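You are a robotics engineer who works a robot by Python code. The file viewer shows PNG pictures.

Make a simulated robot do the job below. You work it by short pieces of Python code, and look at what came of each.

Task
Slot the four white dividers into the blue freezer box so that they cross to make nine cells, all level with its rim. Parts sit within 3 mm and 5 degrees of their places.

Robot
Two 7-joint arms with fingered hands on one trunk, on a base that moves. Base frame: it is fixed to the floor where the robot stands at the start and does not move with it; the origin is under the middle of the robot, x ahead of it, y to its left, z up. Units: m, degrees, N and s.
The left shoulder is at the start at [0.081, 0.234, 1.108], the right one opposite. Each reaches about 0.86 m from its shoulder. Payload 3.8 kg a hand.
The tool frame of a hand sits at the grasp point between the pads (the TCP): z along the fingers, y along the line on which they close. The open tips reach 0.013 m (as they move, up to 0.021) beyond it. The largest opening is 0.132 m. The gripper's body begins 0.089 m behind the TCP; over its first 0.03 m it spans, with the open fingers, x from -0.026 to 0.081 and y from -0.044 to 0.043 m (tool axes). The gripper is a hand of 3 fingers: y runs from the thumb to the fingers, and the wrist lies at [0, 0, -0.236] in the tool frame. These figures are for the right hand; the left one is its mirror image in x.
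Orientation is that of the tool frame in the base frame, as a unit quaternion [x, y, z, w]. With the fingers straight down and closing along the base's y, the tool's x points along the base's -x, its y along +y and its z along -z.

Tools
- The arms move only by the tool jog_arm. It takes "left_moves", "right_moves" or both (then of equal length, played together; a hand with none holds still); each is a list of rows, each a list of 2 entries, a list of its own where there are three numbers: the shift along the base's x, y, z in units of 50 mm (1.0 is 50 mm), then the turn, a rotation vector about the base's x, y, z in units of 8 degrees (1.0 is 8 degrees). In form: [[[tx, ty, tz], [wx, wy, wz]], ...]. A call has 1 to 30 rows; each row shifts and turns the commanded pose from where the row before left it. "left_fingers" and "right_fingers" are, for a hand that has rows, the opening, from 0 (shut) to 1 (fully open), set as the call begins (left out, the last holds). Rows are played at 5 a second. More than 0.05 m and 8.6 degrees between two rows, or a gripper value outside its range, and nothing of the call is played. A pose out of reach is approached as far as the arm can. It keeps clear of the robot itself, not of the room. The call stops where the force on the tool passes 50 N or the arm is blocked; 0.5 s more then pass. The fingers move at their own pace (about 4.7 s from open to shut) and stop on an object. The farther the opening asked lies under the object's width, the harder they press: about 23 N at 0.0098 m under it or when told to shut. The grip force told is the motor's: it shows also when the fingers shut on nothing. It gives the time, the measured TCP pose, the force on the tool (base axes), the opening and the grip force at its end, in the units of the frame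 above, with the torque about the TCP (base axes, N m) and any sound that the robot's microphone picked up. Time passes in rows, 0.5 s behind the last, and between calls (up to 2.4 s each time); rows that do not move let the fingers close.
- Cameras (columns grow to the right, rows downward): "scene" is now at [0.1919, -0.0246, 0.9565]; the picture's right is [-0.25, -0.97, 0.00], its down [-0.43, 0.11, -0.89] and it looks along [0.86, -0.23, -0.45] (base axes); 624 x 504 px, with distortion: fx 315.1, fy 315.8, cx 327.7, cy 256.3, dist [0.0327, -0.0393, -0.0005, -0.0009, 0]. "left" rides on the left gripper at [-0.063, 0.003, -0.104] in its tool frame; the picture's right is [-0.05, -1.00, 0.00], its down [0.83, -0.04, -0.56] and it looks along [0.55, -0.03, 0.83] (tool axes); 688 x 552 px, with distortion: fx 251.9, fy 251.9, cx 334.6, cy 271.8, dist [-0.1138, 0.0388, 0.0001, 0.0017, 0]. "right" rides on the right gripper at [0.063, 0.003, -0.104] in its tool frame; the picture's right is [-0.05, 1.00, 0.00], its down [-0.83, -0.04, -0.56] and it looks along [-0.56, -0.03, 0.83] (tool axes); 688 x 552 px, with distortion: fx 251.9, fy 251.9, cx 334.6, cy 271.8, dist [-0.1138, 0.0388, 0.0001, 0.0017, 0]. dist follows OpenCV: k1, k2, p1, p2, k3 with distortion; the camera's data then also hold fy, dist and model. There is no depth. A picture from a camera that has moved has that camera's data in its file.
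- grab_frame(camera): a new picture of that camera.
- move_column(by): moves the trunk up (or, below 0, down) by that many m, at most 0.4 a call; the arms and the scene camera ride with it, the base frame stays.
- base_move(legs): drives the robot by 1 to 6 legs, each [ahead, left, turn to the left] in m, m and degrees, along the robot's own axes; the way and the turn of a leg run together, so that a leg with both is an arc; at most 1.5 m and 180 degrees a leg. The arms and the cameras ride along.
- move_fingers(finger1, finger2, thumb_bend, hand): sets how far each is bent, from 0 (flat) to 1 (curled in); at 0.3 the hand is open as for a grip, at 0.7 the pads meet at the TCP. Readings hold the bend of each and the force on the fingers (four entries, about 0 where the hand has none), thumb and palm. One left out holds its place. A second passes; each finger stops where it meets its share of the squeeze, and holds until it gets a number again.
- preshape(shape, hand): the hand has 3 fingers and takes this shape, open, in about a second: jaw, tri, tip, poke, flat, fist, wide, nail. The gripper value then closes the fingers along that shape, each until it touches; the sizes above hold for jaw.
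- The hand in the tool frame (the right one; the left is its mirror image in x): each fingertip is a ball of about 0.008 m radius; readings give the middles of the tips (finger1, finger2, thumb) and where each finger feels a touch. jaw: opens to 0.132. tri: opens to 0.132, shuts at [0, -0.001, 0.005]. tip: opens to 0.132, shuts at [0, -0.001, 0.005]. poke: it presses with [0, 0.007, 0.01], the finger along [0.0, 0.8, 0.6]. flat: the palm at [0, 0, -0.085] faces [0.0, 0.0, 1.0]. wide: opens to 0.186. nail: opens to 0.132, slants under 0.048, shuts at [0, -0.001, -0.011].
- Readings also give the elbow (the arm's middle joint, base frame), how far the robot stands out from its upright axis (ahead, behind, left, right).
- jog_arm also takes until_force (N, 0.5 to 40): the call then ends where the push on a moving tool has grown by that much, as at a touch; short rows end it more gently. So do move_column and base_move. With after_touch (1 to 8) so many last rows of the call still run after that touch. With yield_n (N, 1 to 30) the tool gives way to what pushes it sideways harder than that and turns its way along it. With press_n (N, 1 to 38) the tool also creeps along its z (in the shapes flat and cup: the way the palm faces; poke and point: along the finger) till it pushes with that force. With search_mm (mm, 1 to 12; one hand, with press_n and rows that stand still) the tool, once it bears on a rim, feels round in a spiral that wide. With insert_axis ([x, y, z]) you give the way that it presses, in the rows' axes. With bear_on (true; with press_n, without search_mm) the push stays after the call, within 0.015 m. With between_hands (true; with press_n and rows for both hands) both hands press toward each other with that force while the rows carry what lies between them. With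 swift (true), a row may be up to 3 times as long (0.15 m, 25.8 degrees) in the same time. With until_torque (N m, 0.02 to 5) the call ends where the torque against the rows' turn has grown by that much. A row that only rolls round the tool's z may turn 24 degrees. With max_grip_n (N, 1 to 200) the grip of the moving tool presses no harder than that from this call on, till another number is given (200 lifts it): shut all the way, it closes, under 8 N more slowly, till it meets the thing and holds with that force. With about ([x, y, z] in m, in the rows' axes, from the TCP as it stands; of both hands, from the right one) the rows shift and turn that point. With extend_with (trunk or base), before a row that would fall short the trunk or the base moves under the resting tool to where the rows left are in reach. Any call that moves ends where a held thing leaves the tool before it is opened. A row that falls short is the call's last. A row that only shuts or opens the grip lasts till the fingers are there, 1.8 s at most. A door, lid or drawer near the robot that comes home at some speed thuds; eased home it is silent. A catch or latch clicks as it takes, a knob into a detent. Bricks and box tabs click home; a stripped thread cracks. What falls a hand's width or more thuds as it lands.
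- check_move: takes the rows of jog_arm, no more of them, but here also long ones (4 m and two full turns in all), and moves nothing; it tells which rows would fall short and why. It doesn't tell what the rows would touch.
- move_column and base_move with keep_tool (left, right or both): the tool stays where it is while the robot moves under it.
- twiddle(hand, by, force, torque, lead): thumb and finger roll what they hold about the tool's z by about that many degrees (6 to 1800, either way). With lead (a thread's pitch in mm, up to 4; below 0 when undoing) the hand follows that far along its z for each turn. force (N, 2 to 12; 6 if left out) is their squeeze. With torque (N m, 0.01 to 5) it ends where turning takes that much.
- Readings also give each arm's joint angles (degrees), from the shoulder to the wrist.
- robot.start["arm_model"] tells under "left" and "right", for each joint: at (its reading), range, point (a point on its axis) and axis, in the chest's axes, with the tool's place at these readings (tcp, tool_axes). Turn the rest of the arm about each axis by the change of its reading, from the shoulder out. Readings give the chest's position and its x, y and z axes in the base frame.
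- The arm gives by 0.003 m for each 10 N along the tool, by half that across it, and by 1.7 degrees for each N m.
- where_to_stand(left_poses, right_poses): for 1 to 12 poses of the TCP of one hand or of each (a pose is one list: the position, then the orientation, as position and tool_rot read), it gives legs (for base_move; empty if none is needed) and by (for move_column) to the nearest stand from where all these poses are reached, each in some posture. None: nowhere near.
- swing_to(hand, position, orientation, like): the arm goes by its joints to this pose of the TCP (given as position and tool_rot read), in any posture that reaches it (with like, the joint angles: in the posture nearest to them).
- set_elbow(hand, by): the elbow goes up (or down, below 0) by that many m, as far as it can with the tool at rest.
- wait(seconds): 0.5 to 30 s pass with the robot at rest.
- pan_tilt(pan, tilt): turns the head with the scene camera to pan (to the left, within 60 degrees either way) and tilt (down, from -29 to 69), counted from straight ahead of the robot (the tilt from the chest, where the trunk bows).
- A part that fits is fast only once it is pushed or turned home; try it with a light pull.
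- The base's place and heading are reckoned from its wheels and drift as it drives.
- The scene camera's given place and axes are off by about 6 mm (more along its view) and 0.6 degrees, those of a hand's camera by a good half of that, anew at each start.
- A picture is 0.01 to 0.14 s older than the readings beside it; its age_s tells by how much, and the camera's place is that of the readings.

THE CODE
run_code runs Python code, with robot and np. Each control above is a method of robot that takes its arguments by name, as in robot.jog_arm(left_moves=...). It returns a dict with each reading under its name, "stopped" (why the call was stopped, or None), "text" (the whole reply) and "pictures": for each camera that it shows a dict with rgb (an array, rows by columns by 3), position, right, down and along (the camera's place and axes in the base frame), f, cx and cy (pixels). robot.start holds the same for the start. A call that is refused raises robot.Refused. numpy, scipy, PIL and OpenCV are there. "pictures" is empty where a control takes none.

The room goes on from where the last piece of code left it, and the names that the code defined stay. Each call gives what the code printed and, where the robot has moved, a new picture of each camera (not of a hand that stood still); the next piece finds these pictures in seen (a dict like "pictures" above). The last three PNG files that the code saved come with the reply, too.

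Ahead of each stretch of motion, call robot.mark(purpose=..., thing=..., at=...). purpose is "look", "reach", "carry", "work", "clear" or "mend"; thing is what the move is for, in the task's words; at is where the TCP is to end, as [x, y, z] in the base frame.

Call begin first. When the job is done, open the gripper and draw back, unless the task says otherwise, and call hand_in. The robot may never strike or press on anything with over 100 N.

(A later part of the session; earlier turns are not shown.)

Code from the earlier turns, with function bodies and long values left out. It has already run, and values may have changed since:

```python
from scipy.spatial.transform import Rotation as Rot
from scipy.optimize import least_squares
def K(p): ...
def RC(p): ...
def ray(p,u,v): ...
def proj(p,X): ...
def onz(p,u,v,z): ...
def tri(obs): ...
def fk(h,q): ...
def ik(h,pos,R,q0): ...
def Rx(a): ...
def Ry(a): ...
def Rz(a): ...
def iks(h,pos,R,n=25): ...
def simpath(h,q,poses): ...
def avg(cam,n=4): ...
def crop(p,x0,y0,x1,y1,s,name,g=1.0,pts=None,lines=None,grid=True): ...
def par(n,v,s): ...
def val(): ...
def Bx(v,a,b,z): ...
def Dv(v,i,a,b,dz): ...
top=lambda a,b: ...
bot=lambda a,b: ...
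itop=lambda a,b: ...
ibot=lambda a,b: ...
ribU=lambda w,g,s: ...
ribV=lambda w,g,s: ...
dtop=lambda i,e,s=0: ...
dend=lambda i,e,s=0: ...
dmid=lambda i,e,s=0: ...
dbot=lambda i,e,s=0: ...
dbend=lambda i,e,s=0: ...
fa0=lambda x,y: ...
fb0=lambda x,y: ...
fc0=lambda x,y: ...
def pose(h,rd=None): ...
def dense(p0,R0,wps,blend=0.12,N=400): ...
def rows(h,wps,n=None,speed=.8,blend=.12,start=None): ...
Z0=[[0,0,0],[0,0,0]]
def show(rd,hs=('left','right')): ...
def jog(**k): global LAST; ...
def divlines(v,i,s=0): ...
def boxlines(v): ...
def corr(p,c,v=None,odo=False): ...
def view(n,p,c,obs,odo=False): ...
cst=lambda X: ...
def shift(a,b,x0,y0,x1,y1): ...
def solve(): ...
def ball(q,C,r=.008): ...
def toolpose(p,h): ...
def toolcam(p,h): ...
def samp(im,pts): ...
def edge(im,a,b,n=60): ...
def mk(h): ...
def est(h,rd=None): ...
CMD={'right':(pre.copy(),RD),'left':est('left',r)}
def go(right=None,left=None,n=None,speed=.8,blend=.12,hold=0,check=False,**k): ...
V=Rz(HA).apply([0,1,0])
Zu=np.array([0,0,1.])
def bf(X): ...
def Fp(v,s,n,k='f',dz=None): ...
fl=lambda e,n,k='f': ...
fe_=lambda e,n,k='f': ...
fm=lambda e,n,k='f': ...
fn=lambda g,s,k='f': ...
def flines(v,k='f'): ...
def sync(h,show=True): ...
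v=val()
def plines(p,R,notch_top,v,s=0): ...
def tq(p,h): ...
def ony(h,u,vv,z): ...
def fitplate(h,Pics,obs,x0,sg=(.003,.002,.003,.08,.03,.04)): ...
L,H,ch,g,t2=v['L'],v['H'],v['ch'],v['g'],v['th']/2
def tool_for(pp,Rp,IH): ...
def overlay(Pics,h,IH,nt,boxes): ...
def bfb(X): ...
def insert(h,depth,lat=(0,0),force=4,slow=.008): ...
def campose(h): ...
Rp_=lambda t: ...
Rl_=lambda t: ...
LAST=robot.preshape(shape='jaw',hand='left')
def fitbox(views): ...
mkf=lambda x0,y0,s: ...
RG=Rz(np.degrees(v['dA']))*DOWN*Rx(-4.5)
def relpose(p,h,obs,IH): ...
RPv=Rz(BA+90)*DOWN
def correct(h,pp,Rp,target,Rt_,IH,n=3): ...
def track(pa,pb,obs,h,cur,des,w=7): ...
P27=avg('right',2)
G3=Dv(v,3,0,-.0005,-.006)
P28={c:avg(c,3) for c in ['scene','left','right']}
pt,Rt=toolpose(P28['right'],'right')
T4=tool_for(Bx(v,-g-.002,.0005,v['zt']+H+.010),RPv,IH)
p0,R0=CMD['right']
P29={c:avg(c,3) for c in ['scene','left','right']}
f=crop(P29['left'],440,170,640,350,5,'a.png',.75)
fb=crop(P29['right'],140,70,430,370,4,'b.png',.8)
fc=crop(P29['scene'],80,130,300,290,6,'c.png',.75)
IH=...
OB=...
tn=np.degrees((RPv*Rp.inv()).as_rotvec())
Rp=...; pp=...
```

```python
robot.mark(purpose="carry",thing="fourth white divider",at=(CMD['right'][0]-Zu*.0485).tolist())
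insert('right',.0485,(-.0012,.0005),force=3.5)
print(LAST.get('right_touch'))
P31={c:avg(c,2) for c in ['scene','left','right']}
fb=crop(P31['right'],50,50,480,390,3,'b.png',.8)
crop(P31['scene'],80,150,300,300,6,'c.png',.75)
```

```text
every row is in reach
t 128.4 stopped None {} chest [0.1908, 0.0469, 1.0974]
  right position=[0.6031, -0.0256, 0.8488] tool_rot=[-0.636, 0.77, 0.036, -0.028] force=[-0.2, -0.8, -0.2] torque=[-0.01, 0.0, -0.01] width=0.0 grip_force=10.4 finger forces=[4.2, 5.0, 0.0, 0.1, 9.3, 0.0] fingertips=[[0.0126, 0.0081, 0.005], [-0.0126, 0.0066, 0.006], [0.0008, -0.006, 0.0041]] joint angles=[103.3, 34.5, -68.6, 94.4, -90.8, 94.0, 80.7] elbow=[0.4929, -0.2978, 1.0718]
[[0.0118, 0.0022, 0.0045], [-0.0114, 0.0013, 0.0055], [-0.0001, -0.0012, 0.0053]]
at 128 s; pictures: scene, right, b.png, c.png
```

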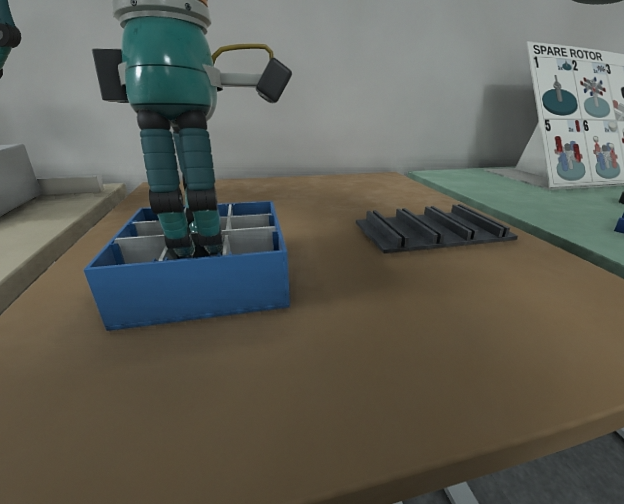

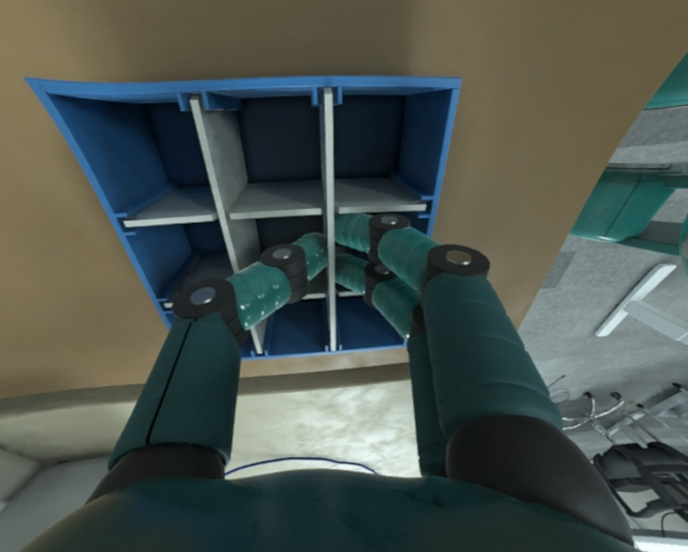

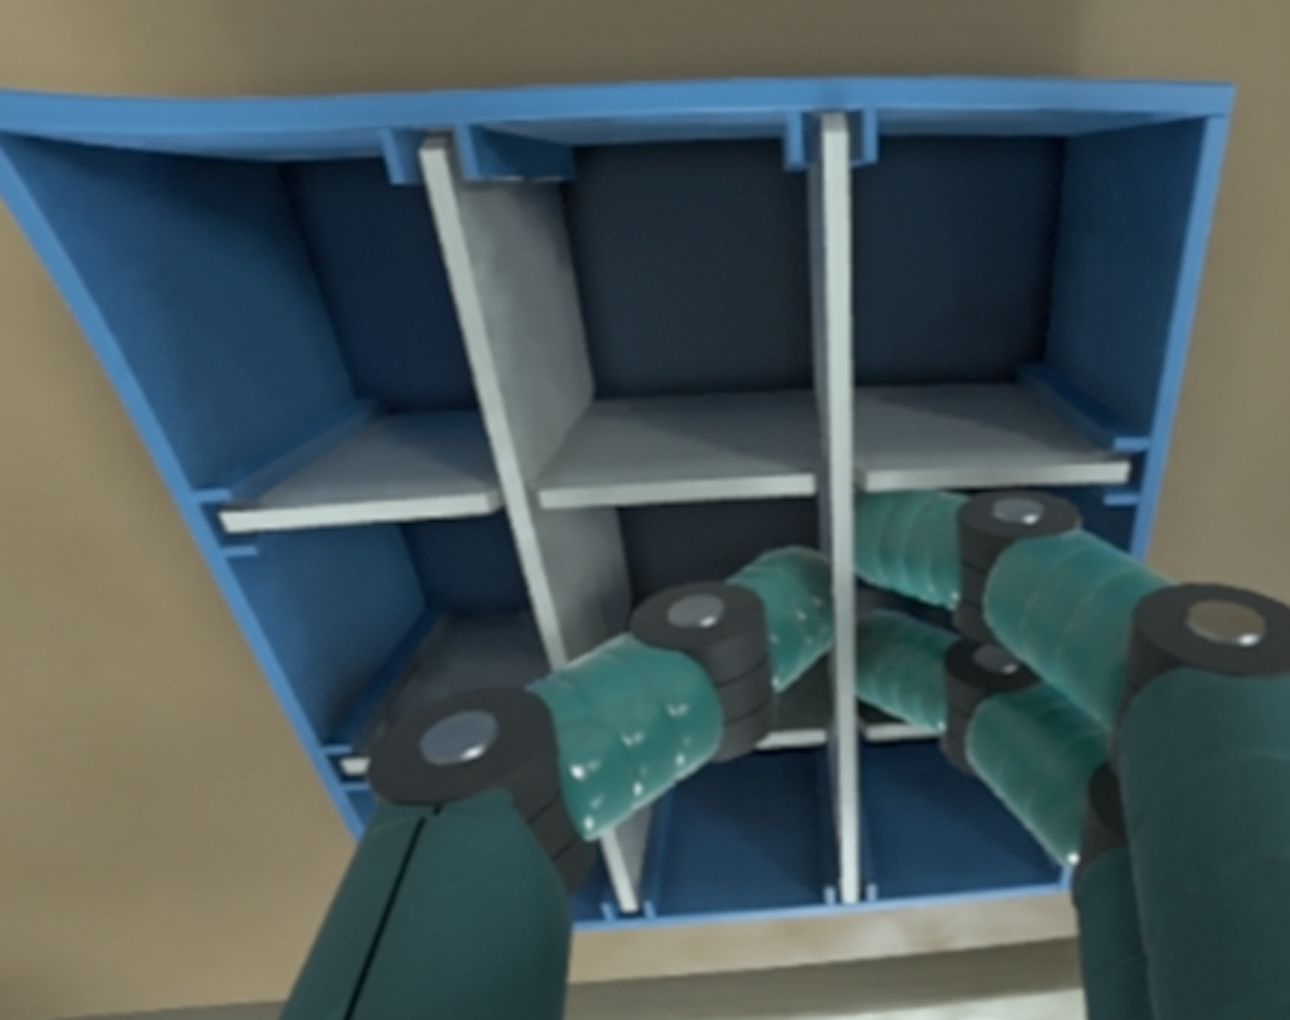

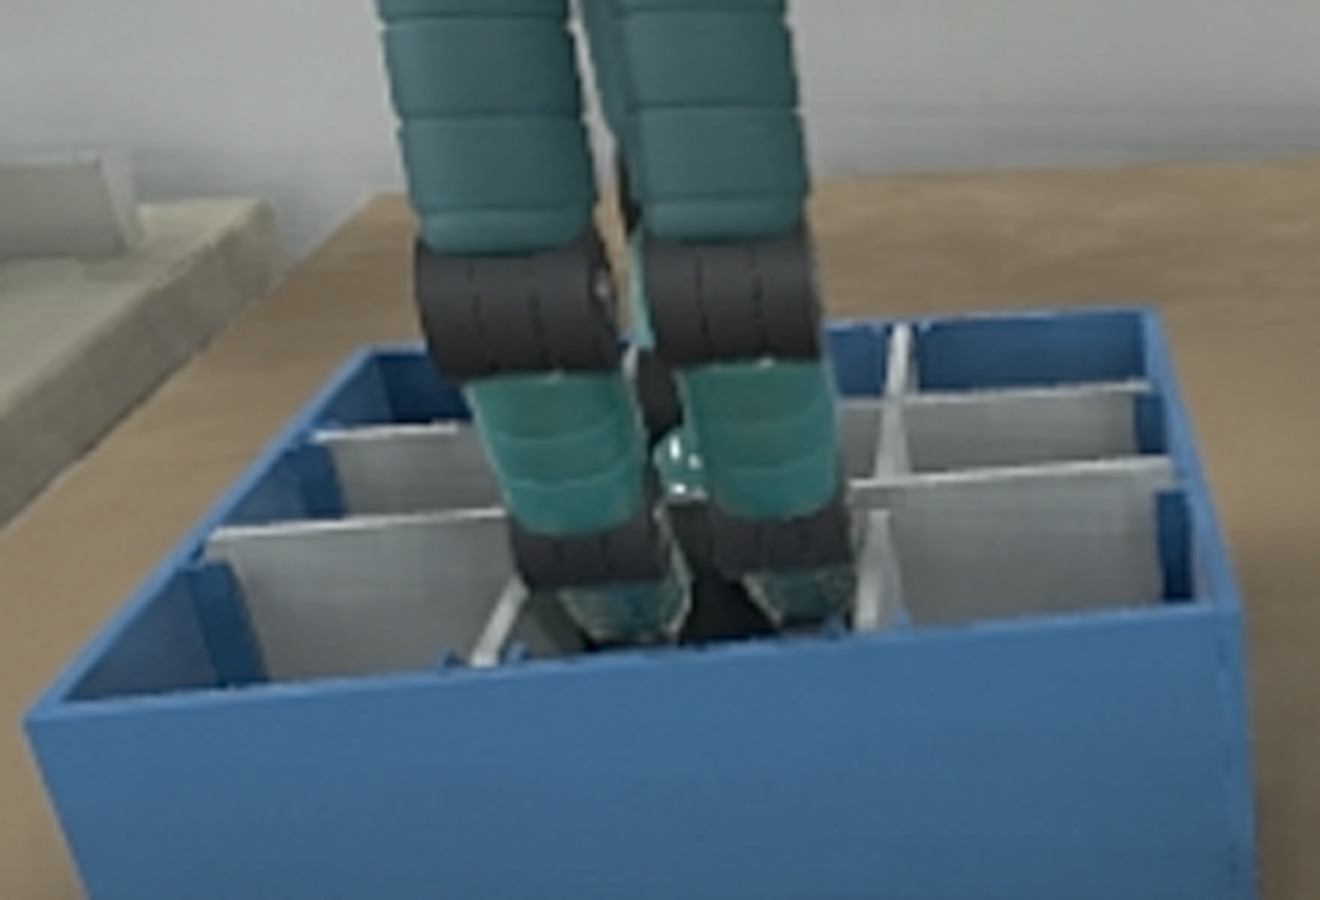

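```python
p0,R0=CMD['right'];END=p0+Zu*.14-V*.06
robot.mark(purpose="clear",thing="fourth white divider",at=END.tolist())
jog(right_moves=[Z0],right_fingers=.105)
if LAST['right_width']>.009:
    go(right=[(p0+Zu*.04,R0)],n=4)
    P32=avg('right',2)
    mr=rows('right',[(END,R0)],12,start=CMD['right'])
    jog(right_moves=mr,left_moves=[Z0]*12,right_fingers=1.0,left_fingers=1.0);CMD['right']=(END,R0)
P33={c:avg(c,4) for c in ['scene','left','right']}
fa=crop(P33['scene'],75,190,300,290,7,'a.png',.75)
fb=crop(P33['left'],440,180,640,340,6,'b.png',.75)
fc=crop(P33['right'],190,130,410,300,6,'c.png',.75)
```

```text
t 129.6 stopped None {} chest [0.1908, 0.0469, 1.0975]
  right position=[0.6031, -0.0256, 0.8489] tool_rot=[-0.635, 0.771, 0.036, -0.028] force=[0.4, 0.2, -0.1] torque=[0.01, 0.04, 0.01] width=0.0112 grip_force=0.1 finger forces=[0.0, 0.1, 0.1, 0.1, 0.0, 0.0] fingertips=[[0.0121, 0.014, 0.0042], [-0.0129, 0.0144, 0.0071], [0.0002, -0.0156, 0.0052]] joint angles=[103.3, 34.5, -68.6, 94.4, -90.8, 94.0, 80.7] elbow=[0.4929, -0.2978, 1.0718]
t 130.8 stopped None {} chest [0.1907, 0.0469, 1.0975]
  right position=[0.6032, -0.0257, 0.8903] tool_rot=[-0.635, 0.771, 0.036, -0.028] force=[0.1, 0.2, 0.2] torque=[0.01, 0.01, 0.0] width=0.0112 grip_force=0.1 finger forces=[0.1, 0.1, 0.0, 0.1, 0.1, 0.0] fingertips=[[0.0121, 0.014, 0.0042], [-0.0129, 0.0144, 0.0071], [0.0002, -0.0156, 0.0052]] joint angles=[106.8, 35.4, -66.1, 94.4, -87.1, 97.3, 81.3] elbow=[0.4949, -0.3004, 1.0929]
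  err right read [ 0.7 -0.4  1.2] [-0.5   0.02 -0.09] cam None
t 133.7 stopped None {} chest [0.1908, 0.0469, 1.098]
  left position=[0.7407, 0.1431, 0.9683] tool_rot=[0.114, 0.993, 0.032, 0.001] force=[-0.2, 0.1, 0.8] torque=[0.0, 0.01, 0.0] width=0.131 grip_force=0.0 finger forces=[0.1, 0.0, 0.0, 0.0, 0.0, 0.0] fingertips=[[-0.0122, 0.0743, 0.0048], [0.0118, 0.0736, 0.0043], [-0.0002, -0.0751, 0.004]] joint angles=[115.3, 63.6, -74.6, 89.0, -80.8, 97.6, -39.5] elbow=[0.5829, 0.382, 1.1729]
  right position=[0.5898, -0.0864, 0.9913] tool_rot=[-0.637, 0.77, 0.04, -0.028] force=[-0.2, 1.0, 0.3] torque=[0.0, 0.02, -0.01] width=0.132 grip_force=0.0 finger forces=[0.0, 0.0, 0.1, 0.1, 0.0, 0.0] fingertips=[[0.0122, 0.074, 0.0052], [-0.0115, 0.0737, 0.0059], [-0.0006, -0.0757, 0.0044]] joint angles=[117.5, 48.5, -66.4, 98.4, -72.7, 100.3, 77.7] elbow=[0.464, -0.3434, 1.1695]
at 134 s; pictures: scene, right, left, a.png, b.png, c.png
```

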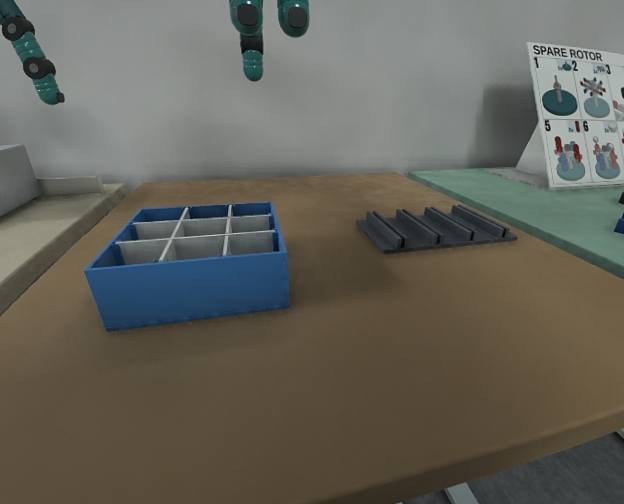

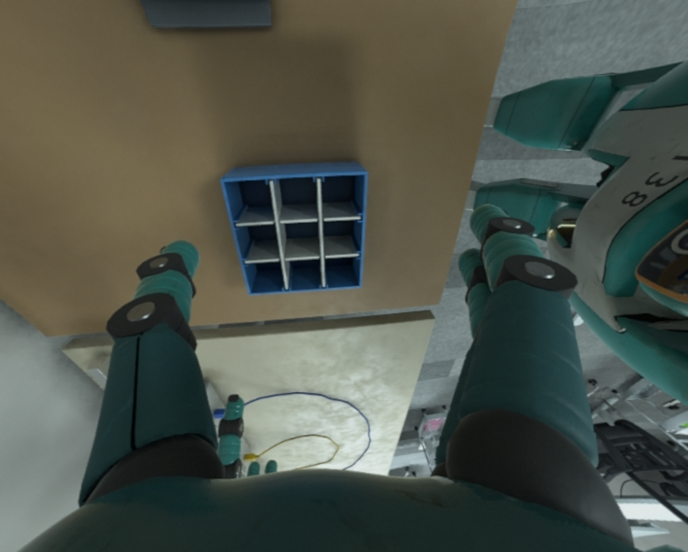

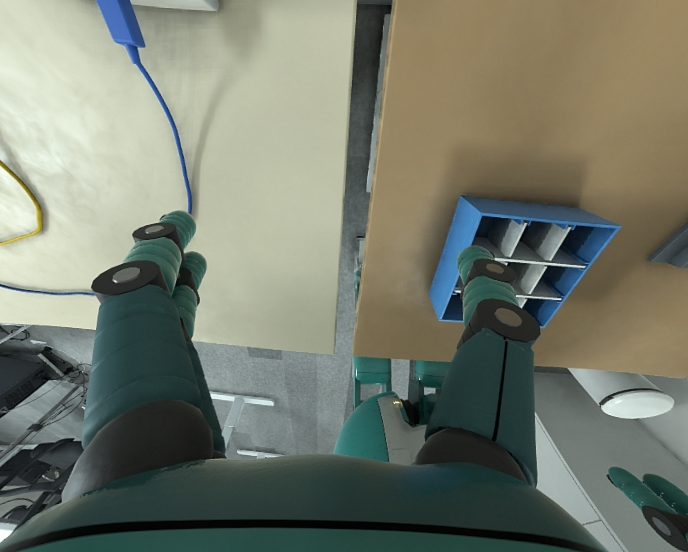

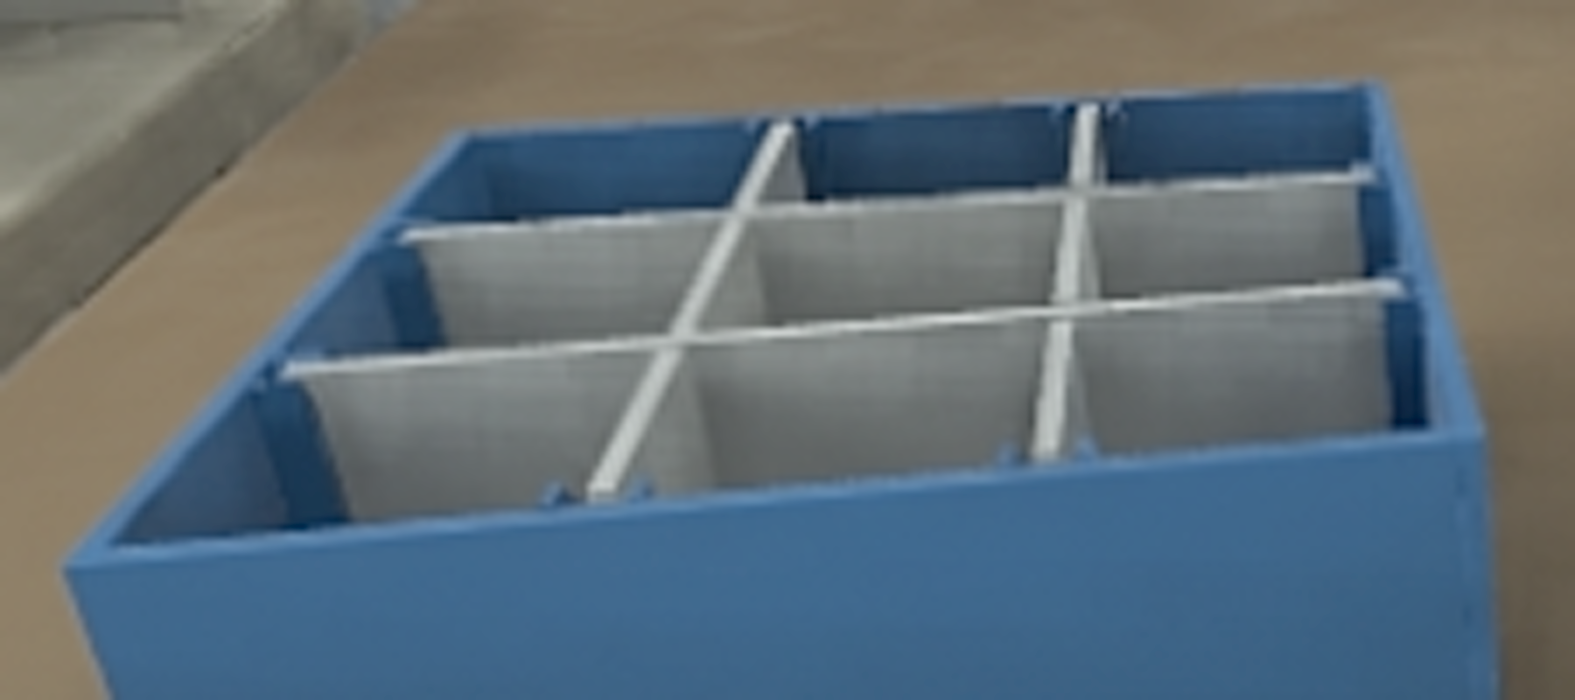

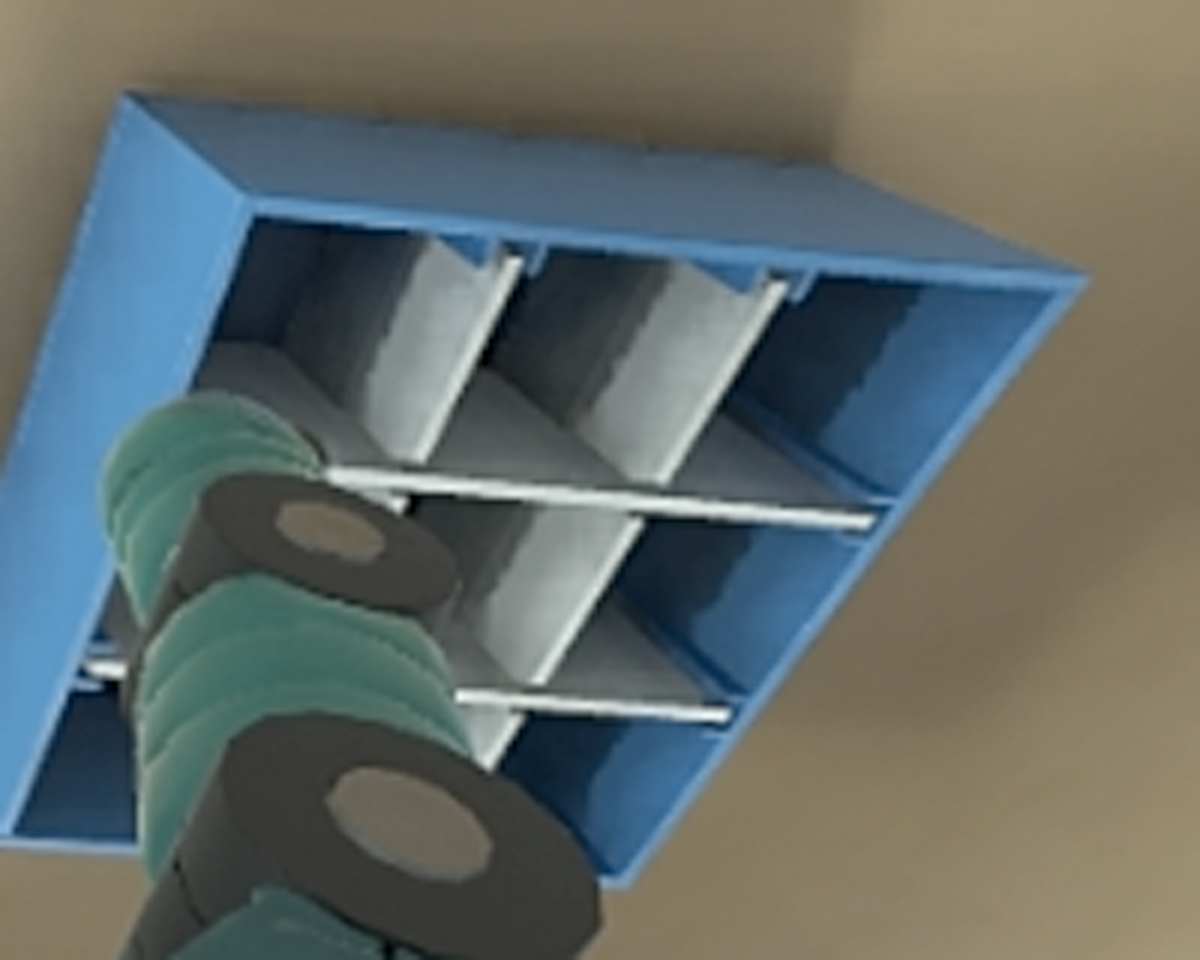

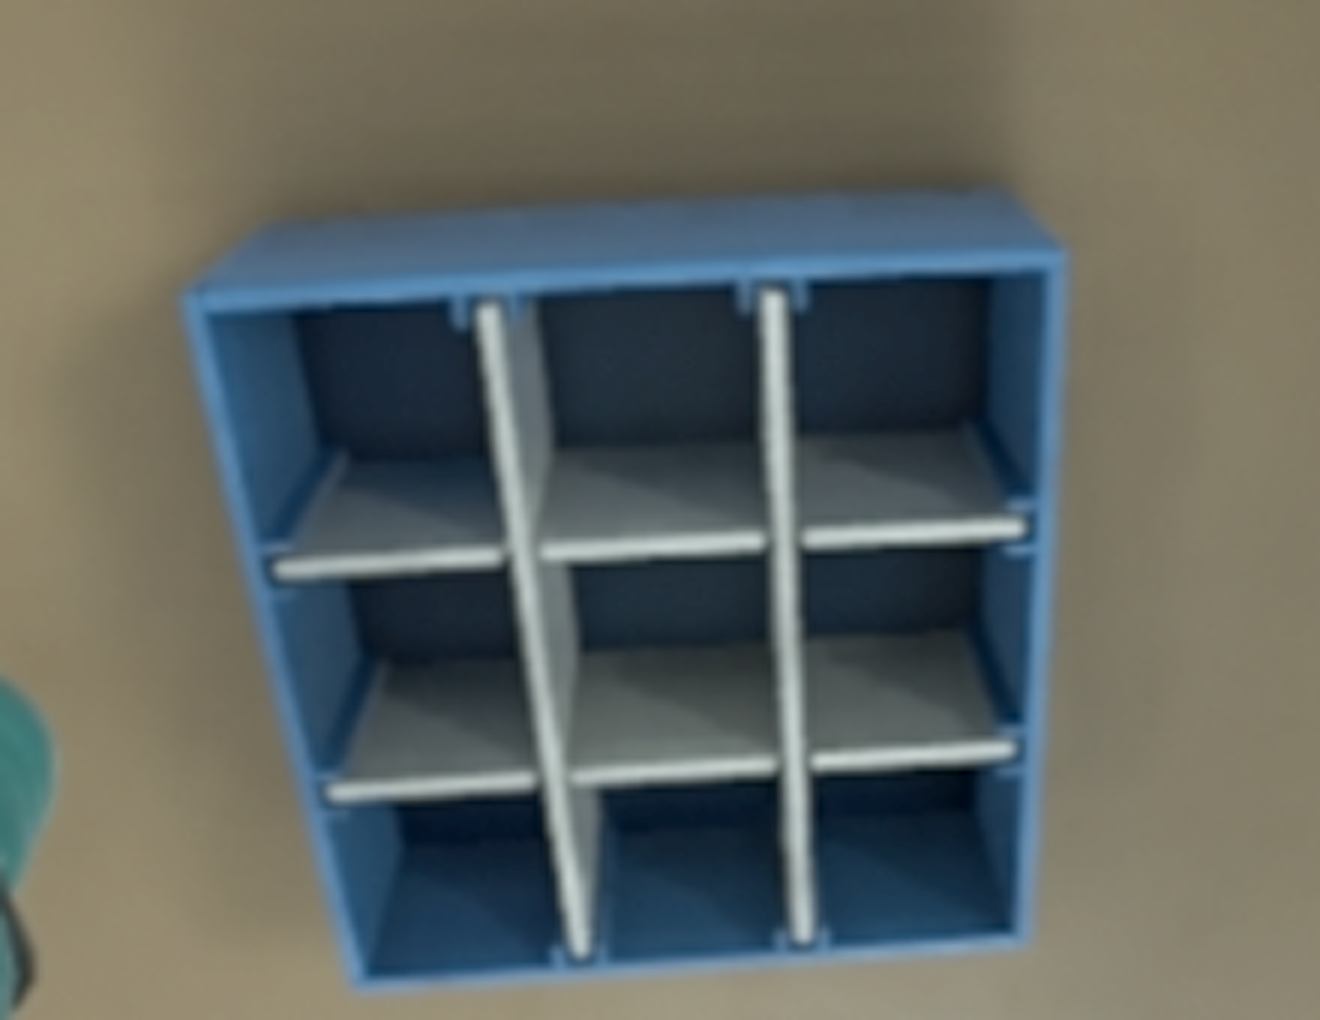

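```python
def fitcam(p,c,obs):
    q0=corr(p,c);X=[o[0](v) for o in obs];uv=np.array([o[1] for o in obs])
    def mk(d):
        q=dict(q0);q['position']=q0['position']+d[:3];q['right'],q['down'],q['along']=(Rot.from_rotvec(d[3:]).as_matrix()@RC(q0).T).T;return q
    r_=least_squares(lambda d:np.r_[((proj(mk(d),X)-uv)/.4).ravel(),d[:3]/.003,d[3:]/.006],np.zeros(6),x_scale=.001);return mk(r_.x)
qs=fitcam(P33['scene'],'scene',[(top(-1,1),fa(62,570)),(top(-1,-1),fa(1487,437)),(top(1,-1),fa(1383,81)),(top(1,1),fa(455,131))])
qr=fitcam(P33['right'],'right',[(top(1,-1),fc(182,296)),(top(-1,-1),fc(1068,248)),(top(-1,1),fc(1030,945)),(top(1,1),fc(352,992))])
for n,a,c in [('left, near end',(599,487),(1016,748)),('left, far end',(784,124),(330,794)),('right, near end',(1046,451),(1024,527)),('right, far end',(1089,105),(276,570)),
 ('near, left end',(286,372),(802,942)),('near, right end',(1399,287),(773,291)),('far, left end',(405,235),(583,957)),('far, right end',(1370,176),(487,302))]:
    X,e=tri([(qs,*fa(*a)),(qr,*fc(*c))]);print(n,(bfb(X)*1000).round(1),e)
v0=val();print('box shift mm',np.hypot(v['bx']-v0['bx'],v['by']-v0['by'])*1000,'deg',np.degrees(v['ba']-v0['ba']))
```

```text
left, near end [-63.   21.2   1.1] [0.0003, 0.0003]
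left, far end [63.  21.9 -0.2] [0.0, 0.0]
right, near end [-62.7 -22.    0.6] [0.0003, 0.0003]
right, far end [ 63.  -22.2   0.1] [0.0001, 0.0001]
near, left end [-21.8  62.9  -0.1] [0.0001, 0.0001]
near, right end [-21.9 -62.8  -0.2] [0.0003, 0.0003]
far, left end [21.5 62.3  0.5] [0.0002, 0.0002]
far, right end [ 22.1 -62.9  -0.5] [0.0007, 0.0007]
box shift mm 3.329539495089615 deg -0.9399382337146165
at 134 s; pictures: none, as the robot has not moved
```

Request:
hand_in()

```text
Handed in.
```

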